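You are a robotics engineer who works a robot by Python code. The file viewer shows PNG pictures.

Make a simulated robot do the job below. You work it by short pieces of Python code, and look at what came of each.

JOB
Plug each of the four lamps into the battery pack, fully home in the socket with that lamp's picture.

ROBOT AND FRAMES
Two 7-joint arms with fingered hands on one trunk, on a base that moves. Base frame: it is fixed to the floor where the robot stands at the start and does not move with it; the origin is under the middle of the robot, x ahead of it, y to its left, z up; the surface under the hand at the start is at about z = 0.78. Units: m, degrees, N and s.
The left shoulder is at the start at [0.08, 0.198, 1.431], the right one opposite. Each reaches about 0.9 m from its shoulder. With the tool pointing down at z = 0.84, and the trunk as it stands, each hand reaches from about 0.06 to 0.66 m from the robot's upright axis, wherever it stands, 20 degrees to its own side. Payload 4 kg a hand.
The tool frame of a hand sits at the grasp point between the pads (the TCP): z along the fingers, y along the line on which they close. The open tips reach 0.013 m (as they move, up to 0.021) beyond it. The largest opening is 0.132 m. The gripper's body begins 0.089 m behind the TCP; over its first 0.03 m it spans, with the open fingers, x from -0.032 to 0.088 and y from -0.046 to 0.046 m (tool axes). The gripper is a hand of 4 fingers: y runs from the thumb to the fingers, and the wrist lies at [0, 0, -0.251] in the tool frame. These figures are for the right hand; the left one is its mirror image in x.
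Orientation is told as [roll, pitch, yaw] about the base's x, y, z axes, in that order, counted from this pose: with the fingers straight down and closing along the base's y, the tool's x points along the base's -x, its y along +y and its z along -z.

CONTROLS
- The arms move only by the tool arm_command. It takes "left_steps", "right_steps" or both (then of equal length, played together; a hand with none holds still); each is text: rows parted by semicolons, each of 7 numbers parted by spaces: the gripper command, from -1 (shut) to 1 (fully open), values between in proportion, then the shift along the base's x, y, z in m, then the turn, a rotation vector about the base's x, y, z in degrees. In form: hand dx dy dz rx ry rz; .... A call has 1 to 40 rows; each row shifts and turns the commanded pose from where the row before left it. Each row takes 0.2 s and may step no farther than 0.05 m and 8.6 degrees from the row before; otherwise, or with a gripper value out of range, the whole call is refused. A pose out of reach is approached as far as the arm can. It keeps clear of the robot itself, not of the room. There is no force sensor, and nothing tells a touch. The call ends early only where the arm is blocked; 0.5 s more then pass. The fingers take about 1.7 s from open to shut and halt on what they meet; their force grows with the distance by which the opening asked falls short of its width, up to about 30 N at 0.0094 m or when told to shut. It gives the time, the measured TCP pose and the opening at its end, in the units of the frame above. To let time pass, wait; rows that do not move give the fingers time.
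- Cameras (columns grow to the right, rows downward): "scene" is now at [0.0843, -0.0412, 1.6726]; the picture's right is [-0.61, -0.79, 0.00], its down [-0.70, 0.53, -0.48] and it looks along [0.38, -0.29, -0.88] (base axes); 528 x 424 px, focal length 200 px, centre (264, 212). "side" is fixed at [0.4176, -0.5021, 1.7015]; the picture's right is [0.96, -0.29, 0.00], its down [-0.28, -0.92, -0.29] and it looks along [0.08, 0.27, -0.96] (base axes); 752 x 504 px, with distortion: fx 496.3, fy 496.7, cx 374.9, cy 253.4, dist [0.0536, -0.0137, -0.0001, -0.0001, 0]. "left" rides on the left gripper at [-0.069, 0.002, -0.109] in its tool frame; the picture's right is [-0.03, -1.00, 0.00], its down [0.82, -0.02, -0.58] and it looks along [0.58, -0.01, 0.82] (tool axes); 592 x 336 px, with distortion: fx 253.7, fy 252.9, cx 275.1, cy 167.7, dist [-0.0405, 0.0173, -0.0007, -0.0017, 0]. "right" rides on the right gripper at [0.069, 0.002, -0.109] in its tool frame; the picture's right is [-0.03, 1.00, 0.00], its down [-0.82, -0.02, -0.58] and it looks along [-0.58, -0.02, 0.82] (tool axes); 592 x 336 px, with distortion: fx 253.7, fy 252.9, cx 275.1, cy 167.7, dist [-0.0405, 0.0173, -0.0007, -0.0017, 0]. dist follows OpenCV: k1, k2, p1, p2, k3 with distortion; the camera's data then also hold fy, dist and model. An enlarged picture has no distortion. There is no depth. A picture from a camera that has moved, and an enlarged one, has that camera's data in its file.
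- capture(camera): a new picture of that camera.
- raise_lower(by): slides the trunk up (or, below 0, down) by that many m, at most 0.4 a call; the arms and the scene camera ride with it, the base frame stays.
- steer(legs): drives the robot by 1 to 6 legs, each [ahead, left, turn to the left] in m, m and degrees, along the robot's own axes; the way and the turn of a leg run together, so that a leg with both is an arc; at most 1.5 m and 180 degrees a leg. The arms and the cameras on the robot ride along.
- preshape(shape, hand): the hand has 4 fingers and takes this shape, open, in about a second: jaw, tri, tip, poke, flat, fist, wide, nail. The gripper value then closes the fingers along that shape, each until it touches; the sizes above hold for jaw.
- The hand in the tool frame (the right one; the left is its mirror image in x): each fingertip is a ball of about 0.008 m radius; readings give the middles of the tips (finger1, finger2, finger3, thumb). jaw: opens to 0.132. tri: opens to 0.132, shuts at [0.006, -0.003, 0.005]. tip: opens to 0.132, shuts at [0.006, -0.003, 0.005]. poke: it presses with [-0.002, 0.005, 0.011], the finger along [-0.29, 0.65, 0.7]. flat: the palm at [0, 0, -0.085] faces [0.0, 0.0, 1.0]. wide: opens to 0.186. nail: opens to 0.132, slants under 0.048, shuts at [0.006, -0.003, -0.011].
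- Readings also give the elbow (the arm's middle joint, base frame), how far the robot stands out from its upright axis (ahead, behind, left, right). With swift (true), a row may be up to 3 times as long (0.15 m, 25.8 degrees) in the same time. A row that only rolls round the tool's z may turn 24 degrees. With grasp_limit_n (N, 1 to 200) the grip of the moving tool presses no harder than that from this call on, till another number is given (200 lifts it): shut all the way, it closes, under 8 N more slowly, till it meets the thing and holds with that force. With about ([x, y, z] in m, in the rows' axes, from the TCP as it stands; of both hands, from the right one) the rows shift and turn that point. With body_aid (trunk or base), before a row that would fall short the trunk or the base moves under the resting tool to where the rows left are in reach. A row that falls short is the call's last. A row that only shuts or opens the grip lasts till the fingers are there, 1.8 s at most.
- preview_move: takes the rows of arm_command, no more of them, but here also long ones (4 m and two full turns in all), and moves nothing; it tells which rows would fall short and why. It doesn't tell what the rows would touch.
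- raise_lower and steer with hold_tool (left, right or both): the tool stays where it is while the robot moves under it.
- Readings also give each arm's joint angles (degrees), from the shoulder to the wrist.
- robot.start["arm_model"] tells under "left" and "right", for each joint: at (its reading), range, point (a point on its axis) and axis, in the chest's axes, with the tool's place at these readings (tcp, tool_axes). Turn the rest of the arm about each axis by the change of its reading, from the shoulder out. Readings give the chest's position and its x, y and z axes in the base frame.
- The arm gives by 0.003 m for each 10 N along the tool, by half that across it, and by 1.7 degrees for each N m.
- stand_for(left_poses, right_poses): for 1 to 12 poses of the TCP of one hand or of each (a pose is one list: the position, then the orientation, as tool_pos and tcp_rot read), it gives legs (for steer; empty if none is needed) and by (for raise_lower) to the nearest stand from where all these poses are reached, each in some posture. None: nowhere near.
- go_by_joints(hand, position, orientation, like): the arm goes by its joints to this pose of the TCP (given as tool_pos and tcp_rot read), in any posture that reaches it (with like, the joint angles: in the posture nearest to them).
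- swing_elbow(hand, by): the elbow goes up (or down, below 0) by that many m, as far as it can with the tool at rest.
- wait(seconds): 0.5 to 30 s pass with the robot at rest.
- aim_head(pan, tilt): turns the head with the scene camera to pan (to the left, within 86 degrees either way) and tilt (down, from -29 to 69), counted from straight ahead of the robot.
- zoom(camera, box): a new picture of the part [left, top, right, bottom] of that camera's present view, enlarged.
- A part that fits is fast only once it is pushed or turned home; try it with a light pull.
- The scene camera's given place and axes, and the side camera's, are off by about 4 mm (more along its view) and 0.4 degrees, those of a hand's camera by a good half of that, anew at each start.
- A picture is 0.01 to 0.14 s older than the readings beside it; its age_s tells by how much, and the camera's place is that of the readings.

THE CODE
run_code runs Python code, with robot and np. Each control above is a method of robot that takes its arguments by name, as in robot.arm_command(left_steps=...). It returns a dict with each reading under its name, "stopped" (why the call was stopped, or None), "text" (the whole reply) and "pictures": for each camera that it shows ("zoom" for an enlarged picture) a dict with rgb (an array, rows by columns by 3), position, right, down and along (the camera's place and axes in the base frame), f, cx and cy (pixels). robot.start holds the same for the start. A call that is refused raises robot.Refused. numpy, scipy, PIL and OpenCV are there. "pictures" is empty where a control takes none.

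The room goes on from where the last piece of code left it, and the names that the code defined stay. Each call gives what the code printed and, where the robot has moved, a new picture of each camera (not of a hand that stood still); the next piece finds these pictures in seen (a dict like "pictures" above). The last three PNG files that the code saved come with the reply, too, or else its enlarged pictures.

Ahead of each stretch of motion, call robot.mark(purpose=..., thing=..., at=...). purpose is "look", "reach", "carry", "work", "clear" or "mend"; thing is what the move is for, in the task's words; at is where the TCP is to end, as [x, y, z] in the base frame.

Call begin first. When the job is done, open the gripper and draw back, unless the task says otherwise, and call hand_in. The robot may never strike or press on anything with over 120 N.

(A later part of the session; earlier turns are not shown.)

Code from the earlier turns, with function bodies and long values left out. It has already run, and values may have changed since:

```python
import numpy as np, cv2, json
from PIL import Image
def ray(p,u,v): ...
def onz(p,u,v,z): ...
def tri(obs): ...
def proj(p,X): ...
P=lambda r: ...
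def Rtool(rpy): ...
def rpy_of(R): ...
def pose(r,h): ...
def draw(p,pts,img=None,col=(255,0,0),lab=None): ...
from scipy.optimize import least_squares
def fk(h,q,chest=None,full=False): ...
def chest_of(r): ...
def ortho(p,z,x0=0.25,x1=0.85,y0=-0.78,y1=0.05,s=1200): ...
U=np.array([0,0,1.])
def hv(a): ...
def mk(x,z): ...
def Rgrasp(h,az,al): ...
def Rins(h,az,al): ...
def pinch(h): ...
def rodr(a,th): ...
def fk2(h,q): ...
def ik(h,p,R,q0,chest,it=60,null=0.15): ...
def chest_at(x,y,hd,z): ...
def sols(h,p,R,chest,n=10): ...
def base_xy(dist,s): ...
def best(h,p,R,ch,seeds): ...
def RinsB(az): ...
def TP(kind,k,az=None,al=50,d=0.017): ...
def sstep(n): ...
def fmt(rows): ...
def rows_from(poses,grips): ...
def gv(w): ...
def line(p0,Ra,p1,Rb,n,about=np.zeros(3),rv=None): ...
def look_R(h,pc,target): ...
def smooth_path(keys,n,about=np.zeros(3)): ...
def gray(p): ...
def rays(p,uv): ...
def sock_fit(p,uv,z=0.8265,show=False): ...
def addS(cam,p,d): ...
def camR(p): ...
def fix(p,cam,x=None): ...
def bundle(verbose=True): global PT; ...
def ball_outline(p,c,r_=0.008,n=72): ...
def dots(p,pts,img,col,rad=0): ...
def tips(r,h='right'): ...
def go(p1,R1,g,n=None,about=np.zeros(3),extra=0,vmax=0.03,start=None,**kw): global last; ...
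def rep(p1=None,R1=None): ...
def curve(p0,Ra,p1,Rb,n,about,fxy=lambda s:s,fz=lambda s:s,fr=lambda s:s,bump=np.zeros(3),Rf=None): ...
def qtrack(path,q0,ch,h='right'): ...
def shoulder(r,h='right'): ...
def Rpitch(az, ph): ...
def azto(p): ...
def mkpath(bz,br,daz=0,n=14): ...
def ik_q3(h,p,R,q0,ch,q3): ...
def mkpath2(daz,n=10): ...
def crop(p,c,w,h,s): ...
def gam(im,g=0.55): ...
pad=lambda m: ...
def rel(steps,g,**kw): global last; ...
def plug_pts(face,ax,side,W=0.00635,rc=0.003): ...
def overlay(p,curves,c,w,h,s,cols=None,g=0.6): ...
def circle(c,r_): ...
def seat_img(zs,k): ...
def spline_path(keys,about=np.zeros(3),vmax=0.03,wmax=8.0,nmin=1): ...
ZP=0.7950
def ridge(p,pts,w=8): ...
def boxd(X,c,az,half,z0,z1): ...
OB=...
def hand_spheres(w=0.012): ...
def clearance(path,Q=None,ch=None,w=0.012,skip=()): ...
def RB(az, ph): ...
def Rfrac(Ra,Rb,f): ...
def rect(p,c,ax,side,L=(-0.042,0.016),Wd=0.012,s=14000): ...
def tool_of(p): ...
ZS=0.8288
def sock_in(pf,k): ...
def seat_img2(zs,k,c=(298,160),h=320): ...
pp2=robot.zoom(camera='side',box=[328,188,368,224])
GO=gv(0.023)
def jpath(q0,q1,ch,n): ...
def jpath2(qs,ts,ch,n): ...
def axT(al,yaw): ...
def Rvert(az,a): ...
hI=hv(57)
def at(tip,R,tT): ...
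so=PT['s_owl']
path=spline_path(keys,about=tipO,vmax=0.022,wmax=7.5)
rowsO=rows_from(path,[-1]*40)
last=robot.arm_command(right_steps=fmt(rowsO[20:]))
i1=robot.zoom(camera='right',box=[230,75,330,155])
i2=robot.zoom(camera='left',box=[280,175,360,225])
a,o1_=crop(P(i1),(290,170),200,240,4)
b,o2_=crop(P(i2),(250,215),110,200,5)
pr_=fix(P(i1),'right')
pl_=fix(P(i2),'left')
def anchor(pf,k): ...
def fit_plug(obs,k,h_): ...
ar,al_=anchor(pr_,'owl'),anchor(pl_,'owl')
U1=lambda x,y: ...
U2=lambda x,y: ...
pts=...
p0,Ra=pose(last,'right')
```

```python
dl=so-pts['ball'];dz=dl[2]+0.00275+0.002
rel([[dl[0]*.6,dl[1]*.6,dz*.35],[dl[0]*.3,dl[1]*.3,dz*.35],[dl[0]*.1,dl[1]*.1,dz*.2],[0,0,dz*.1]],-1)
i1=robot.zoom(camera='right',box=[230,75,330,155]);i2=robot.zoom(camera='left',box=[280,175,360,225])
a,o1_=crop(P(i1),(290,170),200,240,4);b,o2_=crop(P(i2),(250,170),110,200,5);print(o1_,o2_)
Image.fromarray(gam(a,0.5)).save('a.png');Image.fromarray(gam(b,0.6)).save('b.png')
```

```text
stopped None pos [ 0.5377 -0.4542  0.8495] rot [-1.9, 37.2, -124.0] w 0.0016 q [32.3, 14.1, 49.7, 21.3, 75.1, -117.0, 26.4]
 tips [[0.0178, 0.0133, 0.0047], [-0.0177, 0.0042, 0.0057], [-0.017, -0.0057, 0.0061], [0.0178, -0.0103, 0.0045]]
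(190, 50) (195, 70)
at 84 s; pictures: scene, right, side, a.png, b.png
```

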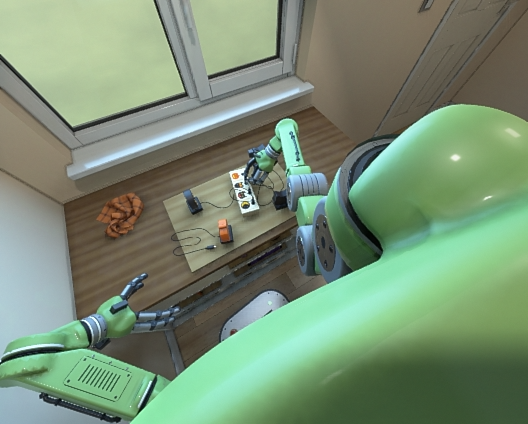

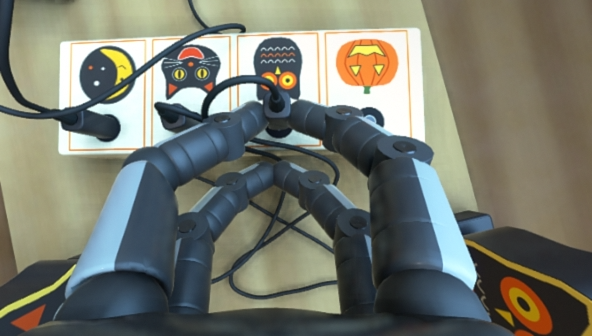

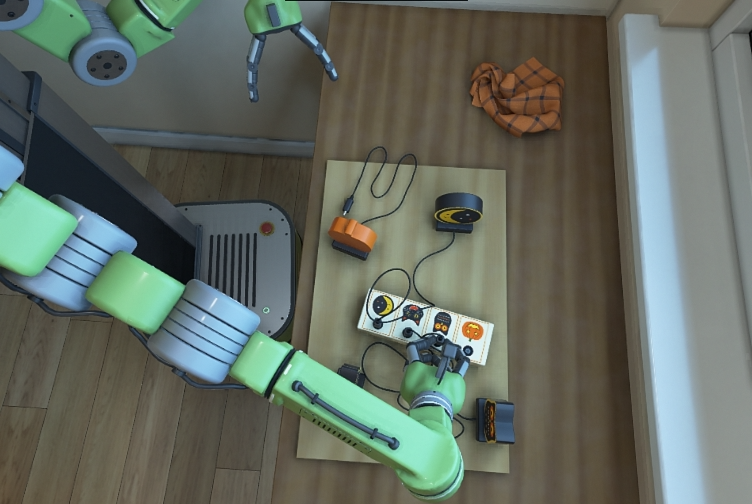

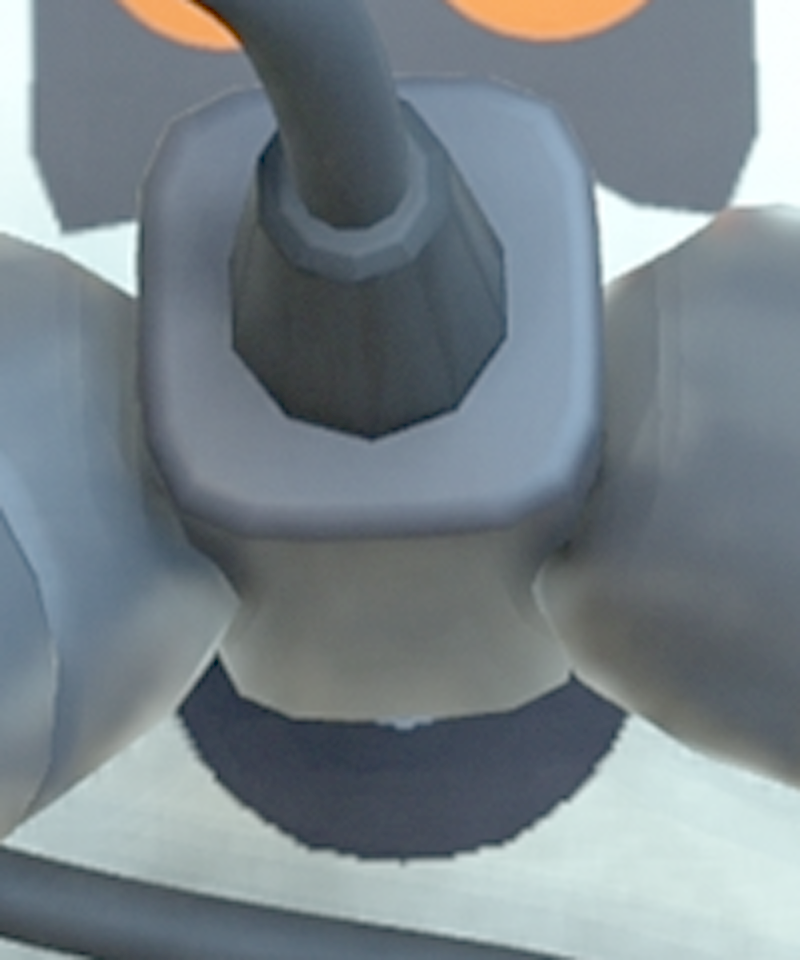

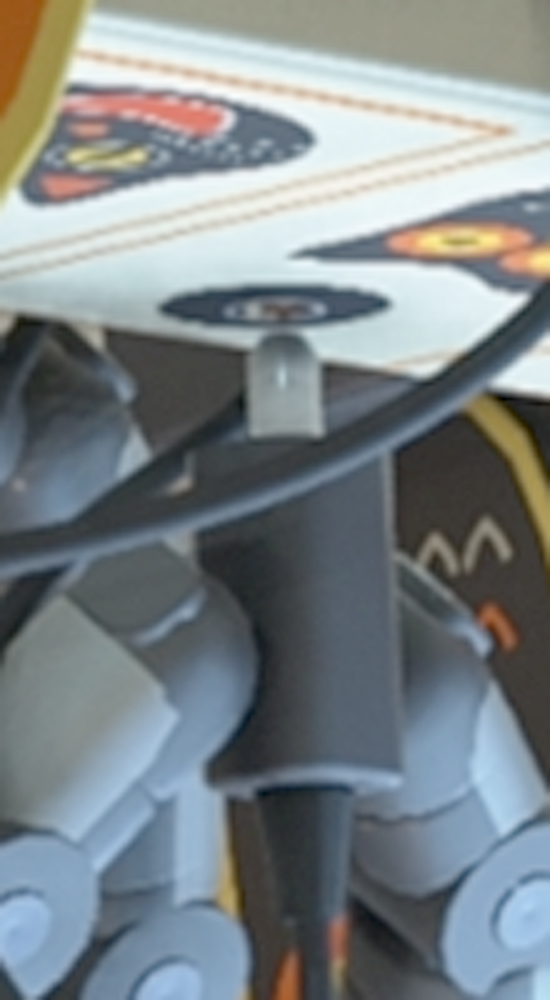

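```python
ar,al_=anchor(fix(P(i1),'right'),'owl'),anchor(fix(P(i2),'left'),'owl')
U2=lambda x,y:np.array([195+x/5,70+y/5])
pts,ax=fit_plug([(ar,'edge',U1(403,719)),(ar,'rear',U1(371,302)),(ar,'relend',U1(350,192)),(al_,'ball',U2(284,364)),(al_,'rear',U2(304,778))],'owl',hI)
dl=so-pts['ball'];dl[2]=0;dl=dl*min(1,0.0012/np.linalg.norm(dl));pA=pose(last,'right')[0]
robot.mark(purpose='work',thing='plug of the owl lamp',at=(pA+dl+[0,0,-0.0115]).tolist())
rel([[dl[0],dl[1],-0.002],[0,0,-0.003],[0,0,-0.003],[0,0,-0.003],[0,0,-0.003]],-1);print((pose(last,'right')[0]-pA)*1000)
def look2(k,cl=(250,170)):
    global i1,i2
    i1=robot.zoom(camera='right',box=[230,75,330,155]);i2=robot.zoom(camera='left',box=[280,175,360,225])
    a,_=crop(P(i1),(290,170),200,250,4);b,_=crop(P(i2),cl,110,200,5)
    Image.fromarray(np.hstack([gam(a,0.5),gam(b,0.6)])).save('a.png')
look2('owl')
```

```text
res [ 0.08 -0.04 -0.03  0.07  0.08 -0.14 -0.02 -0.15 -0.15  0.13]
ball [0.5069 0.2047 4.4119] tilt deg (h,left) [-1.0145 -0.4666]
stopped None pos [ 0.5375 -0.4559  0.8399] rot [-1.4, 37.4, -123.9] w 0.0022 q [32.6, 15.1, 47.3, 21.2, 74.4, -115.3, 24.4]
 tips [[0.0185, 0.0134, 0.0041], [-0.0177, 0.0042, 0.0057], [-0.017, -0.0057, 0.0061], [0.019, -0.0094, 0.0035]]
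[-0.2 -1.7 -9.6]
at 86 s; pictures: scene, right, side, a.png
```

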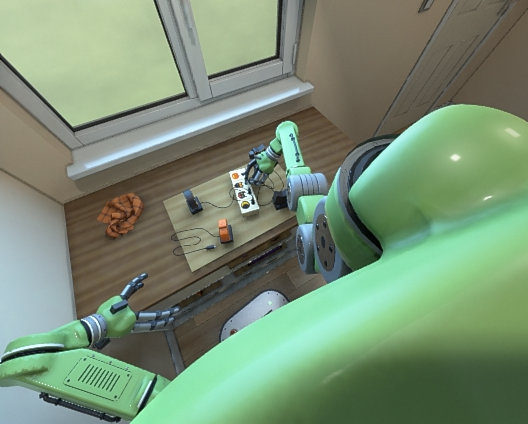

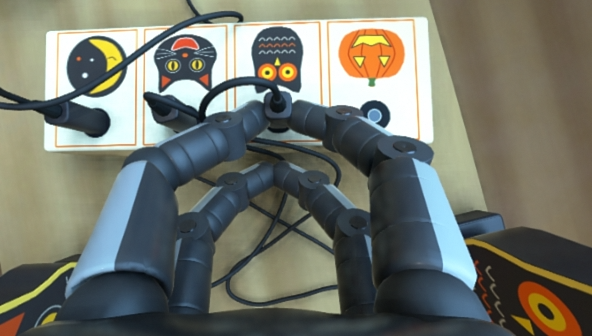

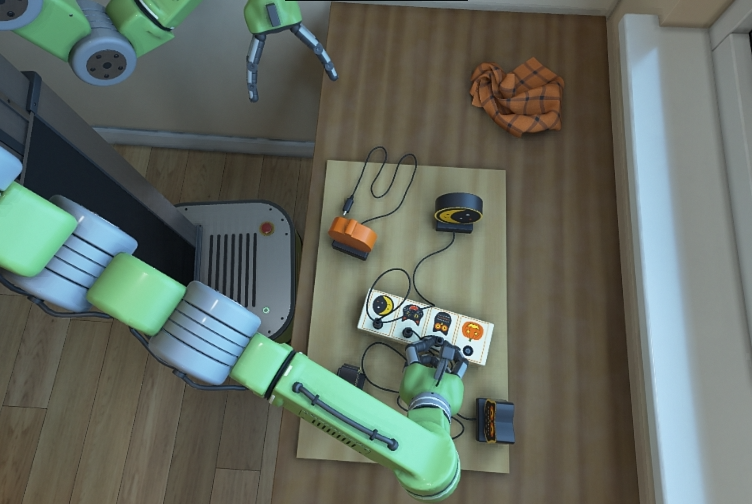

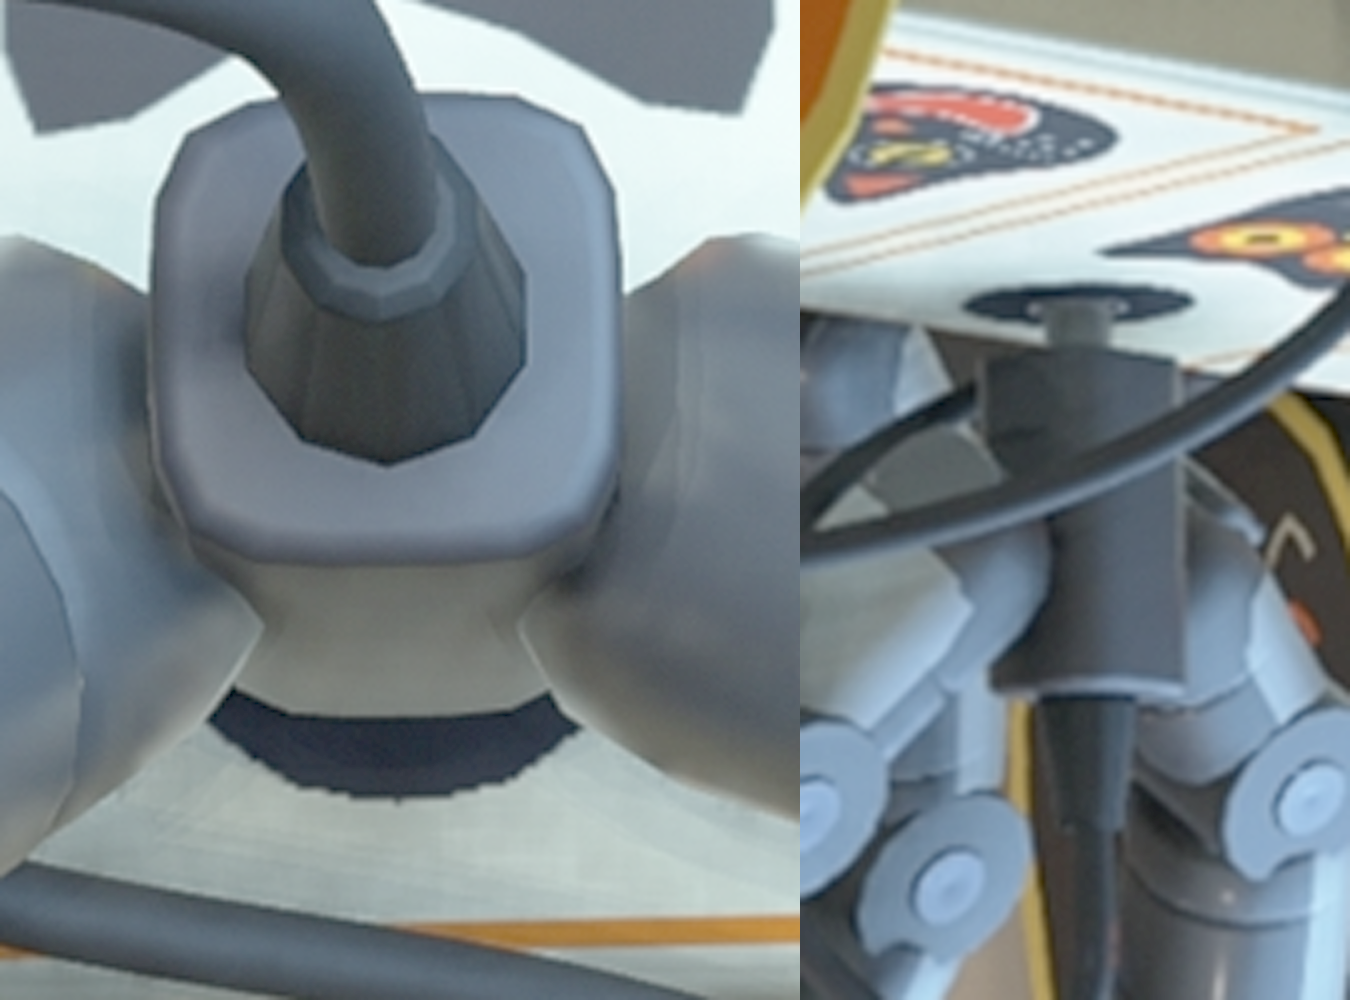

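```python
rel([list(hI*0.0003+[0,0,-0.002]),list(hI*0.0003+[0,0,-0.002]),[0,0,-0.0015]],-1);print((pose(last,'right')[0]-pA)*1000)
look2('owl')
```

```text
stopped None pos [ 0.5378 -0.4549  0.8356] rot [-1.4, 37.4, -123.9] w 0.0022 q [32.5, 15.8, 46.1, 21.1, 73.9, -114.4, 23.5]
 tips [[0.0185, 0.0134, 0.0041], [-0.0177, 0.0042, 0.0057], [-0.017, -0.0057, 0.0061], [0.019, -0.0094, 0.0035]]
[  0.1  -0.7 -13.9]
at 86 s; pictures: scene, right, side, a.png
```

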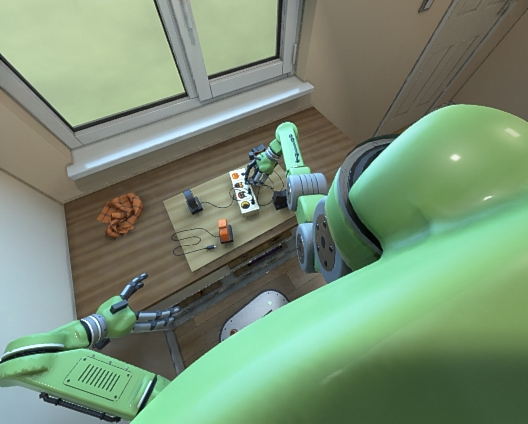

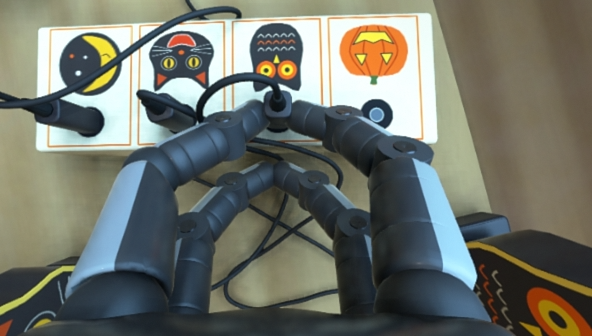

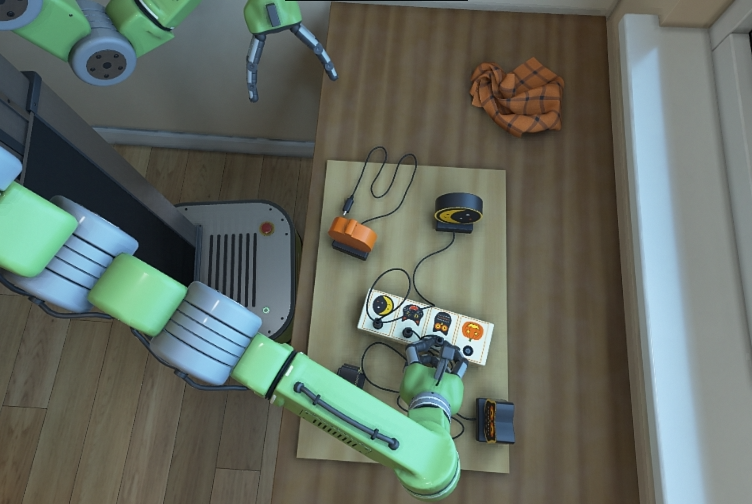

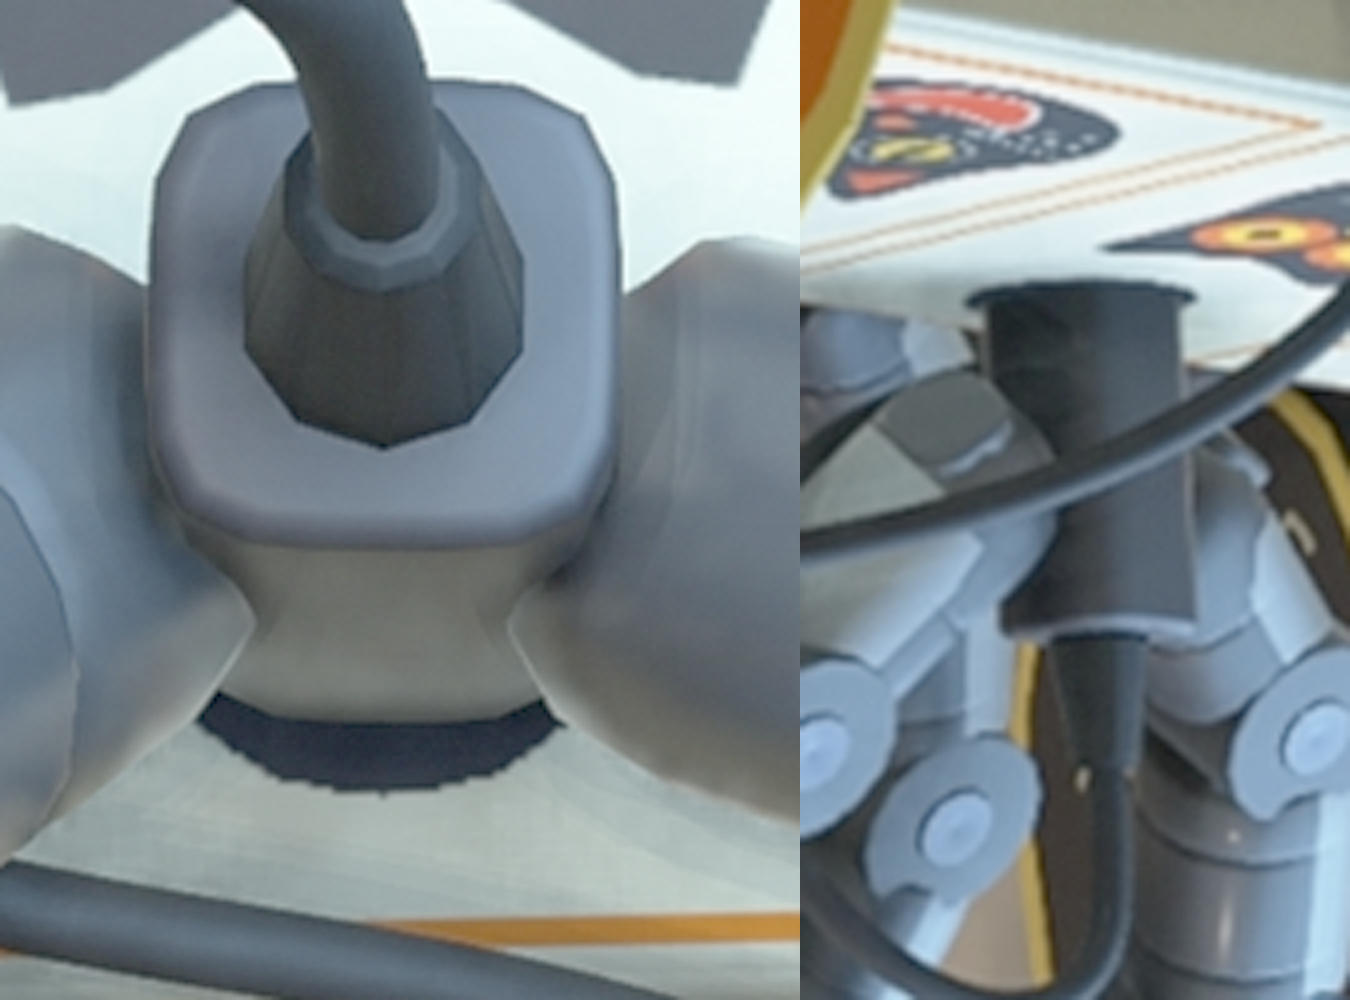

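```python
def lcrop(cl=(250,150)):
    z=robot.zoom(camera='left',box=[280,175,360,225]);return gam(crop(P(z),cl,80,130,6)[0],0.6)
A0=lcrop()
rel([[0,0,-0.0015]],-1);A1=lcrop()
rel([[0,0,0.005],[0,0,0.0045]],-1);A2=lcrop()
Image.fromarray(np.hstack([A0,A1,A2])).save('a.png')
```

```text
stopped None pos [ 0.5379 -0.4549  0.8352] rot [-1.3, 37.7, -123.7] w 0.0021 q [32.5, 16.0, 45.7, 21.1, 73.9, -114.2, 23.2]
 tips [[0.0185, 0.0134, 0.0041], [-0.0177, 0.0042, 0.0057], [-0.017, -0.0057, 0.0061], [0.019, -0.0094, 0.0035]]
stopped None pos [ 0.537  -0.4537  0.8367] rot [-2.0, 37.0, -124.2] w 0.0022 q [32.4, 14.6, 47.7, 21.3, 74.0, -115.2, 24.6]
 tips [[0.0185, 0.0134, 0.0041], [-0.0177, 0.0042, 0.0057], [-0.017, -0.0057, 0.0061], [0.019, -0.0094, 0.0035]]
at 88 s; pictures: scene, side, a.png
```

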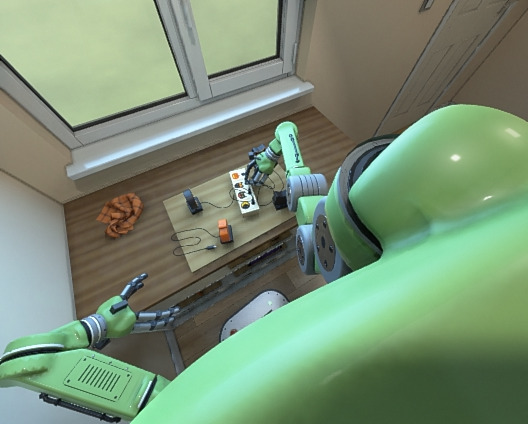

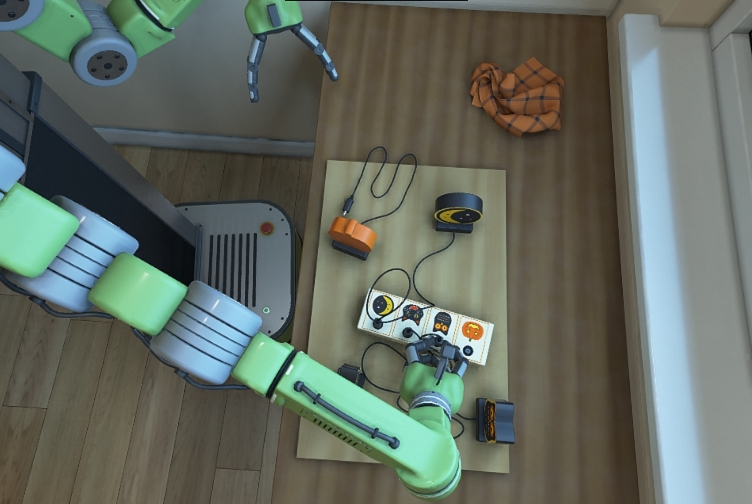

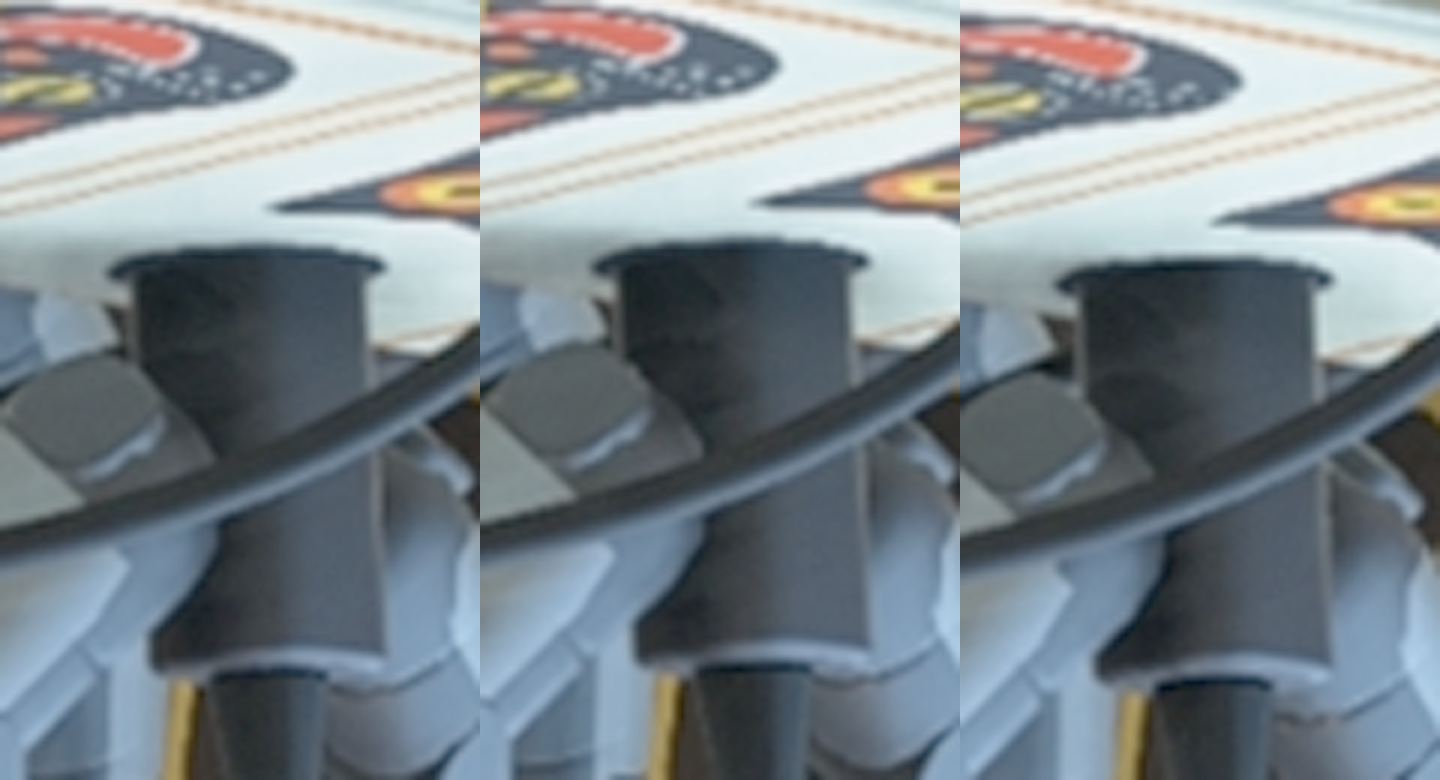

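```python
OB['owlP']=((0.5498,-0.438),0,(0.007,0.007),0.82,0.875)
sp_=fix(P(pp2),'side');p_tipb=onz(sp_,319,366,ZP);p_rel=onz(sp_,438,97,ZP);tp=(p_tipb-p_rel)/np.linalg.norm(p_tipb-p_rel);azp=np.degrees(np.arctan2(tp[1],tp[0]));p_face=p_tipb-tp*0.0067;print(p_face,azp,np.linalg.norm(p_tipb-p_rel))
pin_p=p_face-tp*0.0175;pin_p[2]=0.7982
ch=chest_of(last);pL,RL=pose(last,'left');print(pL,RL,ch[0])
def left_spheres():
    HS=hand_spheres(0.012);S_=[]
    for sx in (-1,1):
        for sy in (-1,1):
            for y,z in [(0.074,0.005),(0.072,-0.02),(0.062,-0.045),(0.045,-0.07),(0.033,-0.1)]: S_.append([0.018*sx,sy*y,z,0.013])
    S_+=[[-0.074,0,-0.116,0.018],[0,0,-0.12,0.04],[0,0,-0.17,0.042],[0,0,-0.251,0.062]]
    S_=np.array(S_);return pL+S_[:,:3]@RL.T,S_[:,3]
LS,LR=left_spheres()
def left_clear(path,Q,ch):
    HS=hand_spheres(0.024);b=(9,0)
    for i,(p,R) in enumerate(path):
        pts=fk('right',Q[i,:7],ch,True)[2];F=np.array([pts[3]+(pts[5]-pts[3])*s for s in np.linspace(0,1,7)])
        X=np.vstack([p+HS[:,:3]@R.T,F]);r_=np.r_[HS[:,3],[0.06]*7]
        d=(np.linalg.norm(X[:,None]-LS[None],axis=2)-r_[:,None]-LR[None]).min()
        if d<b[0]: b=(d,i)
    return round(b[0]*1000),b[1]
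for dz_ in (0,0.03):
  ch2=(ch[0]+[0,0,dz_],ch[1])
  for al in (48,52):
    for up in (0,0.03,0.06):
        R=Rgrasp('right',azp,al);p=pin_p+[0,0,up]-R@pinch('right')
        q,e,m=ik('right',p,R,[-40,35,20,10,45,-148,130],ch2,it=80)
        print(dz_,al,up,np.round(q),round(e*1000,1),round(m),left_clear([(p,R)],np.array([q]),ch2),{k:v[0] for k,v in clearance([(p,R)],np.array([q]),ch2,w=0.024).items() if v[0]<40})
```

```text
[ 0.464  -0.1446  0.795 ] -128.36346185170962 0.043497287025915994
[0.4365 0.0806 0.9105] [[ 0.007  -0.9999  0.0105]
 [-0.7976 -0.0119 -0.6031]
 [ 0.6032 -0.0042 -0.7976]] [ 0.0774 -0.0077  1.3161]
0 48 0 [ -39.   34.   26.    9.   39. -148.  124.] 0.0 7 (39, 0) {'pumpL': 20, 'table': 1, 'pumpB': 17}
0 48 0.03 [ -39.   29.   39.    5.   45. -156.  129.] 0.0 3 (54, 0) {'pumpL': 20, 'table': 31}
0 48 0.06 [ -39.   26.   49.    2.   53. -164.  136.] 13.1 0 (73, 0) {'pumpL': 20}
0 52 0 [ -40.   48.    7.   10.   37. -146.  123.] 0.0 8 (33, 0) {'pumpL': 22, 'table': 1, 'pumpB': 20}
0 52 0.03 [ -40.   38.   27.    4.   45. -157.  131.] 0.0 2 (46, 0) {'pumpL': 22, 'table': 31}
0 52 0.06 [ -40.   33.   40.    2.   53. -164.  138.] 30.1 0 (64, 0) {'pumpL': 22}
0.03 48 0 [ -39.   45.    6.   14.   33. -139.  118.] 0.0 12 (39, 0) {'pumpL': 20, 'table': 1, 'pumpB': 17}
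0.03 48 0.03 [ -39.   34.   26.    9.   39. -148.  124.] 0.0 7 (54, 0) {'pumpL': 20, 'table': 31}
0.03 48 0.06 [ -39.   29.   39.    5.   45. -156.  129.] 0.0 3 (73, 0) {'pumpL': 20}
0.03 52 0 [ -40.   58.  -11.   12.   27. -133.  115.] 12.1 10 (33, 0) {'pumpL': 22, 'table': 1, 'pumpB': 20}
0.03 52 0.03 [ -40.   48.    7.   10.   37. -146.  123.] 0.0 8 (46, 0) {'pumpL': 22, 'table': 31}
0.03 52 0.06 [ -40.   38.   27.    4.   45. -157.  131.] 0.0 2 (64, 0) {'pumpL': 22}
at 88 s; pictures: none, as the robot has not moved
```

```python
ALP=51;Rgp=Rgrasp('right',azp,ALP);pc_=pinch('right')
p0,Ra=pose(last,'right');zt=Ra[:,2]
def atp(X,R): return (np.array(X)-R@pc_,R)
keys=[(p0,Ra),(p0-zt*0.045,Ra),(np.array([0.525,-0.468,0.945]),Rfrac(Ra,Rgp,0.12)),
      atp([0.545,-0.30,0.965],Rfrac(Ra,Rgp,0.42)),atp([0.515,-0.145,0.925],Rfrac(Ra,Rgp,0.64)),
      atp(pin_p-tp*0.008+[0,0,0.06],Rgrasp('right',azp,39)),atp(pin_p+[0,0,0.022],Rgp)]
path=spline_path(keys,about=pc_,vmax=0.035,wmax=7.5);Q=qtrack(path,last['right_joint angles'],ch);print(len(path));print(np.round(Q))
print(clearance(path,Q,ch,w=0.024),left_clear(path,Q,ch))
rowsP=np.vstack([[GO,0,0,-0.0015,0,0,0],[GO,0,0,0,0,0,0],rows_from(path,[GO]*40)])
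gl=[1]*8+[gv(0.09)]*40;rowsL=np.array([[gl[i],0,0,0,0,0,0] for i in range(len(rowsP))])
fin=rows_from(line(*path[-1],*atp(pin_p,Rgp),2),[GO]*2)
print(robot.preview_move(right_steps=fmt(np.vstack([rowsP,fin])))['text'][:400])
```

```text
20
[[  32.   15.   46.   22.   74. -115.   25.    0.]
 [  34.   16.   47.   22.   75. -118.   26.    0.]
 [  35.   15.   53.   22.   78. -124.   31.    0.]
 [  33.   11.   62.   21.   77. -128.   37.    0.]
 [  30.    9.   71.   20.   76. -132.   44.    0.]
 [  25.    4.   78.   21.   70. -133.   49.    0.]
 [  19.   -2.   84.   23.   65. -134.   56.    0.]
 [  13.   -6.   86.   26.   62. -137.   63.    0.]
 [   7.   -8.   87.   29.   60. -140.   71.    0.]
 [  -0.   -8.   88.   29.   58. -144.   79.    0.]
 [  -6.   -9.   89.   28.   56. -146.   86.    0.]
 [ -12.   -9.   90.   26.   55. -148.   92.    0.]
 [ -18.   -8.   90.   23.   53. -149.   98.    0.]
 [ -23.   -6.   90.   18.   52. -149.  104.    0.]
 [ -29.   -3.   88.   12.   49. -149.  109.    0.]
 [ -33.    3.   82.    7.   48. -151.  115.    0.]
 [ -36.    8.   73.    6.   49. -154.  122.    0.]
 [ -38.   16.   60.    5.   48. -157.  127.    0.]
 [ -39.   27.   42.    4.   46. -157.  129.    0.]
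 [ -40.   37.   27.    6.   44. -155.  129.    0.]]
{'pack': (6, 0, 24), 'catL': (51, 1, 3), 'pumpL': (21, 19, 8), 'moonL': (85, 12, 25), 'owlL': (37, 1, 11), 'table': (23, 19, 16), 'catP': (2, 0, 17), 'catB': (65, 0, 3), 'owlB': (50, 0, 11), 'pumpB': (36, 19, 8), 'moonP': (42, 0, 19), 'owlP': (0, 0, 24)} (44, 19)
every row is in reach
right fingertips at the last pose, as now bent (base frame): [[0.485, -0.138, 0.798], [0.463, -0.152, 0.825], [0.455, -0.145, 0.825], [0.468, -0.124, 0.798]]
at 88 s; pictures: scene, side
```

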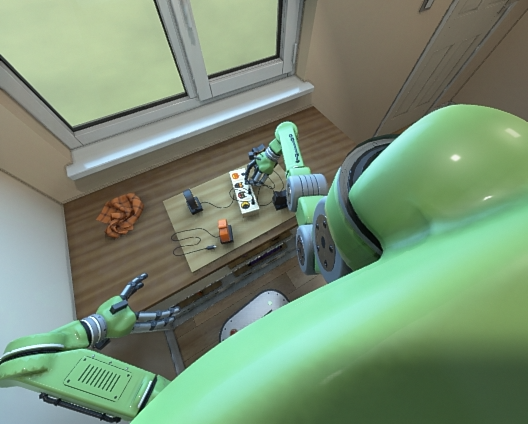

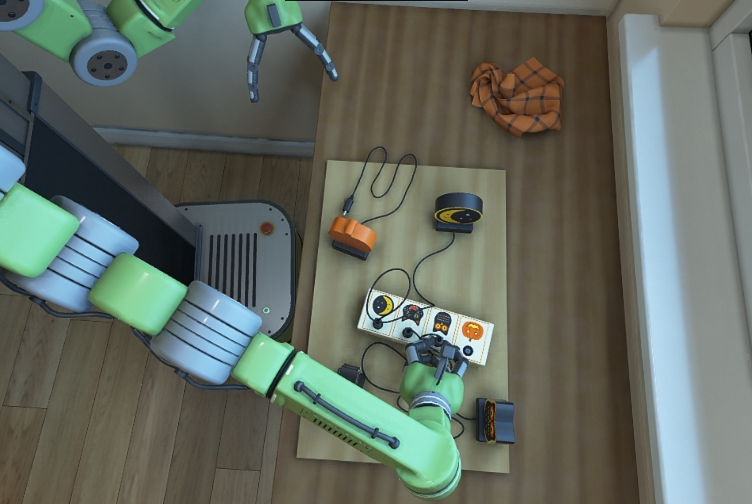

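```python
rowsP[:6,0]=gv(0.021);rowsP[6:,0]=gv(0.0245)
robot.mark(purpose='clear',thing='plug of the owl lamp',at=path[4][0].tolist())
last=robot.arm_command(right_steps=fmt(rowsP[:6]));rep(*path[4])
i3=robot.zoom(camera='scene',box=[205,135,305,225]);i2=robot.zoom(camera='left',box=[240,160,370,250])
```

```text
stopped None pos [ 0.5252 -0.467   0.9433] rot [-1.8, 27.5, -124.7] w 0.0209 q [30.6, 8.0, 70.3, 21.2, 76.3, -132.4, 44.2]
 tips [[0.0177, 0.0184, 0.0049], [-0.0174, 0.0181, 0.0051], [-0.0174, -0.0171, 0.0053], [0.019, -0.0185, 0.0046]]
 err mm [0.4088 2.131  0.3402] deg [ 0.0664 -0.3614 -0.2471]
at 89 s; pictures: scene, right, side, 277_zoom.png, 278_zoom.png
```

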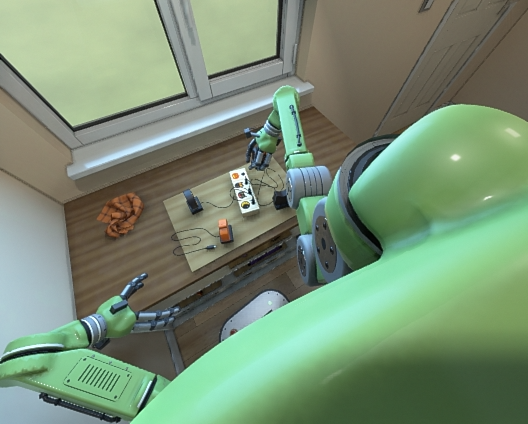

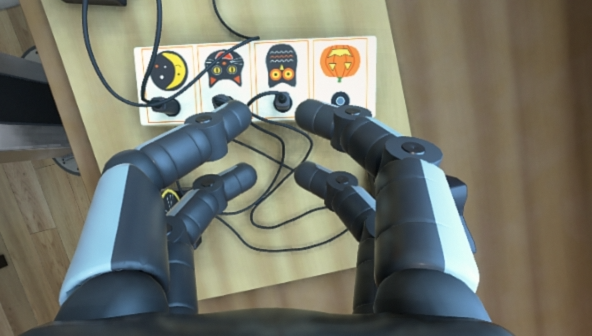

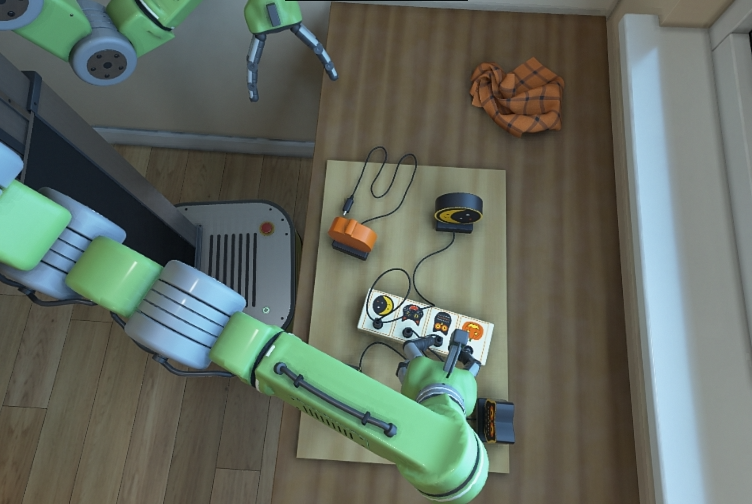

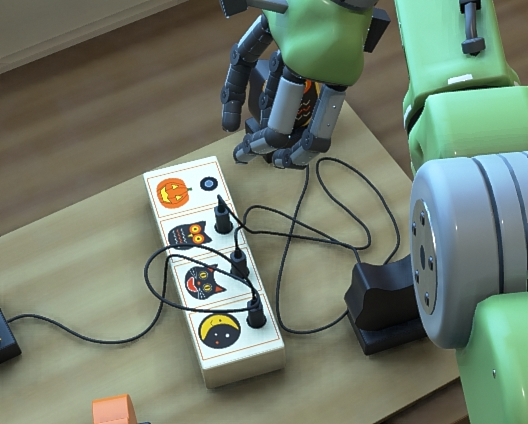

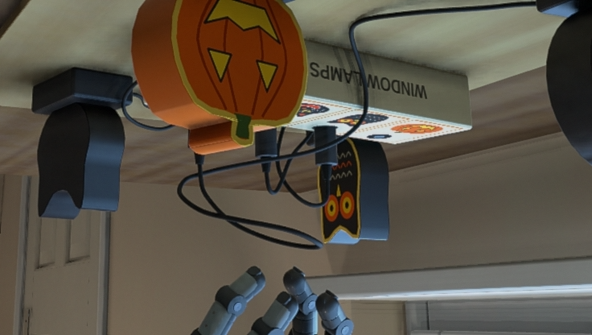

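```python
rr_=rowsP[6:];rl_=np.array([[gv(0.09),0,0,0,0,0,0]]*len(rr_))
tx=robot.preview_move(right_steps=fmt(rr_),left_steps=fmt(rl_))['text'];print(tx[:200])
if 'every row' in tx:
    robot.mark(purpose='reach',thing='plug of the pumpkin lamp',at=atp(pin_p,Rgp)[0].tolist())
    last=robot.arm_command(right_steps=fmt(rr_),left_steps=fmt(rl_));rep(*path[-1]);print(last['chest position'],last['left_joint angles'])
    o1=robot.zoom(camera='right',box=[195,20,355,150]);o2=robot.zoom(camera='left',box=[215,70,385,210]);o3=robot.zoom(camera='scene',box=[170,195,250,265])
```

```text
every row is in reach
left fingertips at the last pose, as now bent (base frame): [[0.361, 0.093, 0.896], [0.362, 0.064, 0.918], [0.51, 0.066, 0.919], [0.509, 0.094, 0.897]]
right fingertips at the la
stopped None pos [ 0.472  -0.1357  0.8359] rot [-0.1, -51.2, -128.1] w 0.0245 q [-39.6, 37.0, 28.1, 2.6, 41.1, -151.5, 126.6]
 tips [[0.0186, 0.02, 0.0047], [-0.0186, 0.0194, 0.0053], [-0.0188, -0.0199, 0.0048], [0.019, -0.0198, 0.0045]]
 err mm [ 1.7679  1.0584 -1.4352] deg [-0.1182  0.1731  0.1856]
[0.0792, -0.0042, 1.3152] [30.0, -39.1, 44.6, 108.2, 148.5, 162.3, -69.8]
at 93 s; pictures: scene, right, left, side, 282_zoom.png, 283_zoom.png, 284_zoom.png
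```

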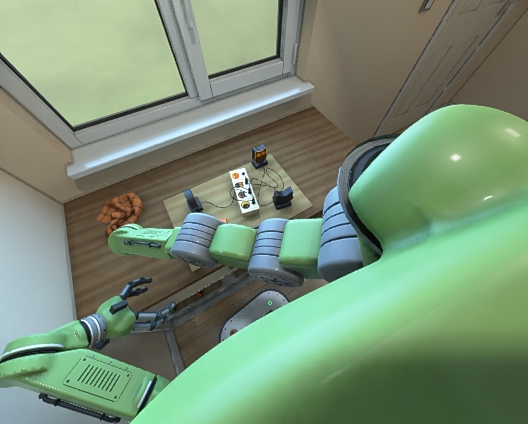

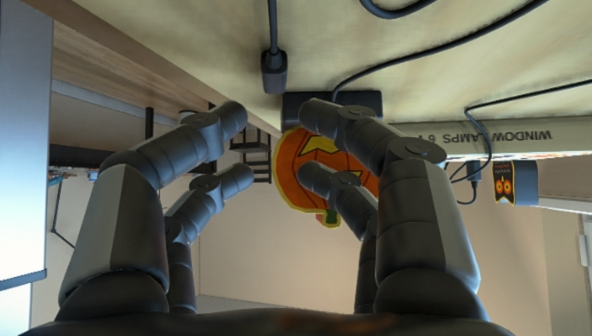

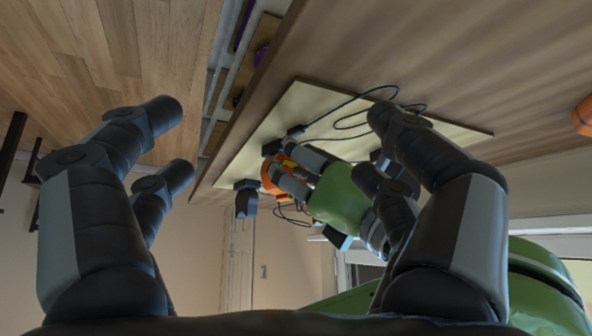

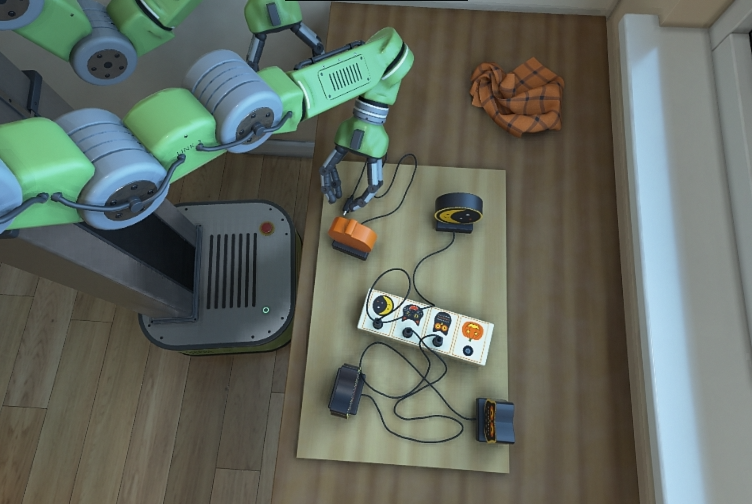

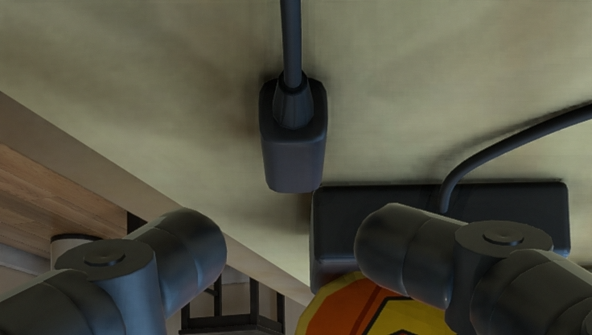

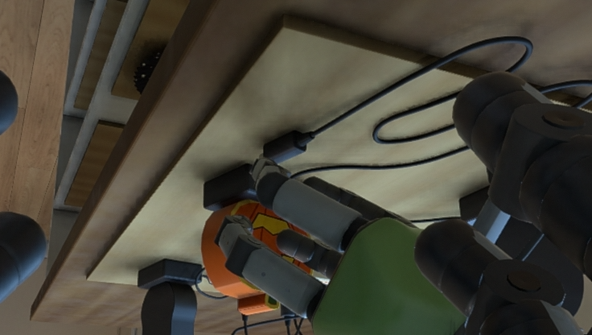

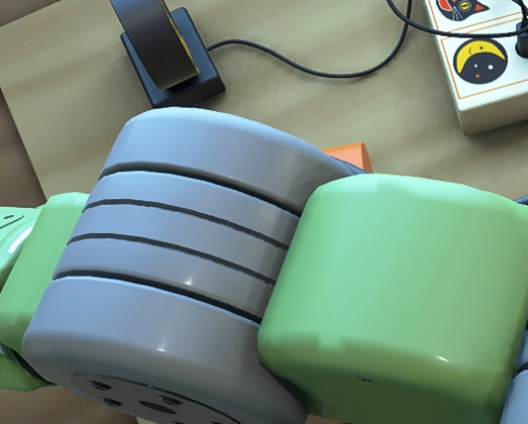

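```python
p0,Ra=pose(last,'right');d=tp*0.001+Ra[:,1]*0.0006;GO=gv(0.0245)
rel([[d[0]*.6,d[1]*.6,-0.009],[d[0]*.4,d[1]*.4,-0.008],[0,0,-0.004]],GO)
o4=robot.zoom(camera='right',box=[225,75,325,145]);o2=robot.zoom(camera='left',box=[265,105,335,160])
p0,Ra=pose(last,'right');print((pin_p-(p0+Ra@pc_))*1000)
Image.fromarray(gam(P(o4)['rgb'],0.5)).save('a.png');Image.fromarray(gam(P(o2)['rgb'],0.5)).save('b.png')
```

```text
stopped None pos [ 0.4711 -0.1379  0.8162] rot [-0.1, -51.2, -128.1] w 0.0245 q [-39.4, 41.0, 16.8, 8.3, 38.1, -147.8, 124.0]
 tips [[0.0186, 0.02, 0.0047], [-0.0186, 0.0194, 0.0053], [-0.0188, -0.0199, 0.0048], [0.019, -0.0198, 0.0045]]
[-0.7972  1.1621 -0.8389]
at 94 s; pictures: scene, right, side, a.png, b.png
```

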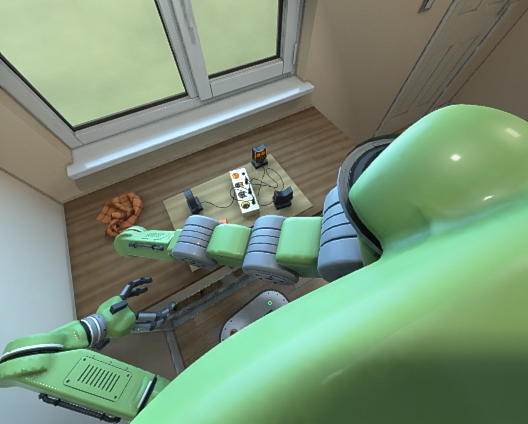

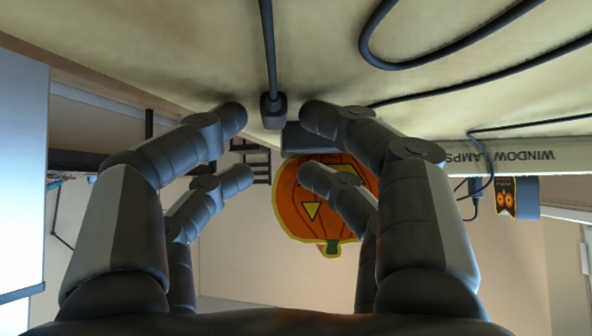

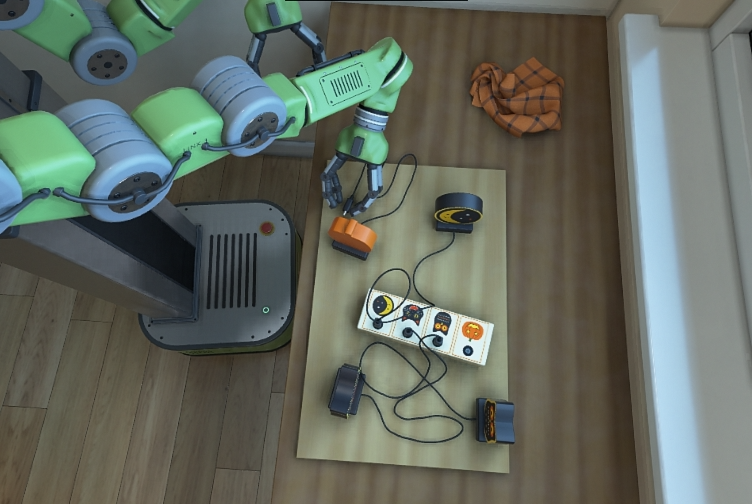

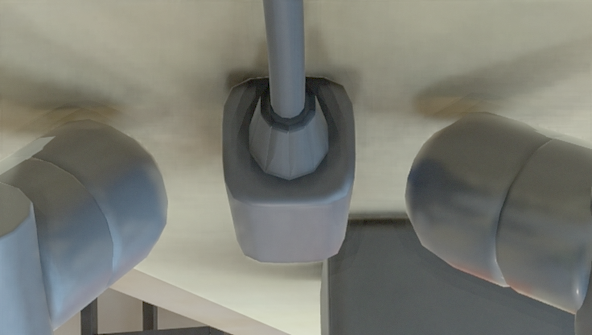

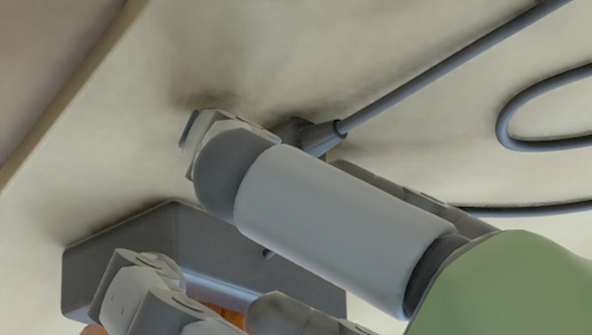

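```python
last=robot.arm_command(right_steps=fmt([[GO,0,0,-0.0013,0,0,0],[-1,0,0,0,0,0,0],[-1,0,0,0,0,0,0],[-1,0,0,0,0,0,0]]),grasp_limit_n=20);rep()
o5=robot.zoom(camera='right',box=[225,75,325,145])
robot.mark(purpose='carry',thing='plug of the pumpkin lamp',at=[0.582,-0.486,0.87])
rel([[0,0,0.005],[0,0,0.008],[0,0,0.008]],-1)
o7=robot.zoom(camera='right',box=[225,75,325,145]);o8=robot.zoom(camera='side',box=[315,170,385,235])
Image.fromarray(gam(np.vstack([P(o5)['rgb'],P(o7)['rgb']]),0.5)).save('a.png');Image.fromarray(gam(P(o8)['rgb'],0.7)).save('b.png')
```

```text
stopped None pos [ 0.4708 -0.1372  0.8153] rot [0.4, -51.0, -128.4] w 0.0027 q [-39.5, 40.7, 16.5, 9.8, 39.0, -149.2, 125.0]
 tips [[0.0177, 0.0151, 0.0057], [-0.0181, 0.0054, 0.0053], [-0.018, -0.0077, 0.0053], [0.0191, -0.0112, 0.006]]
stopped None pos [ 0.4697 -0.1368  0.8336] rot [0.0, -51.1, -128.2] w 0.0015 q [-39.6, 35.0, 27.1, 7.7, 44.9, -156.4, 130.0]
 tips [[0.0179, 0.0142, 0.0055], [-0.0174, 0.004, 0.0049], [-0.0183, -0.007, 0.0038], [0.0188, -0.0101, 0.0056]]
at 97 s; pictures: scene, right, side, a.png, b.png
```

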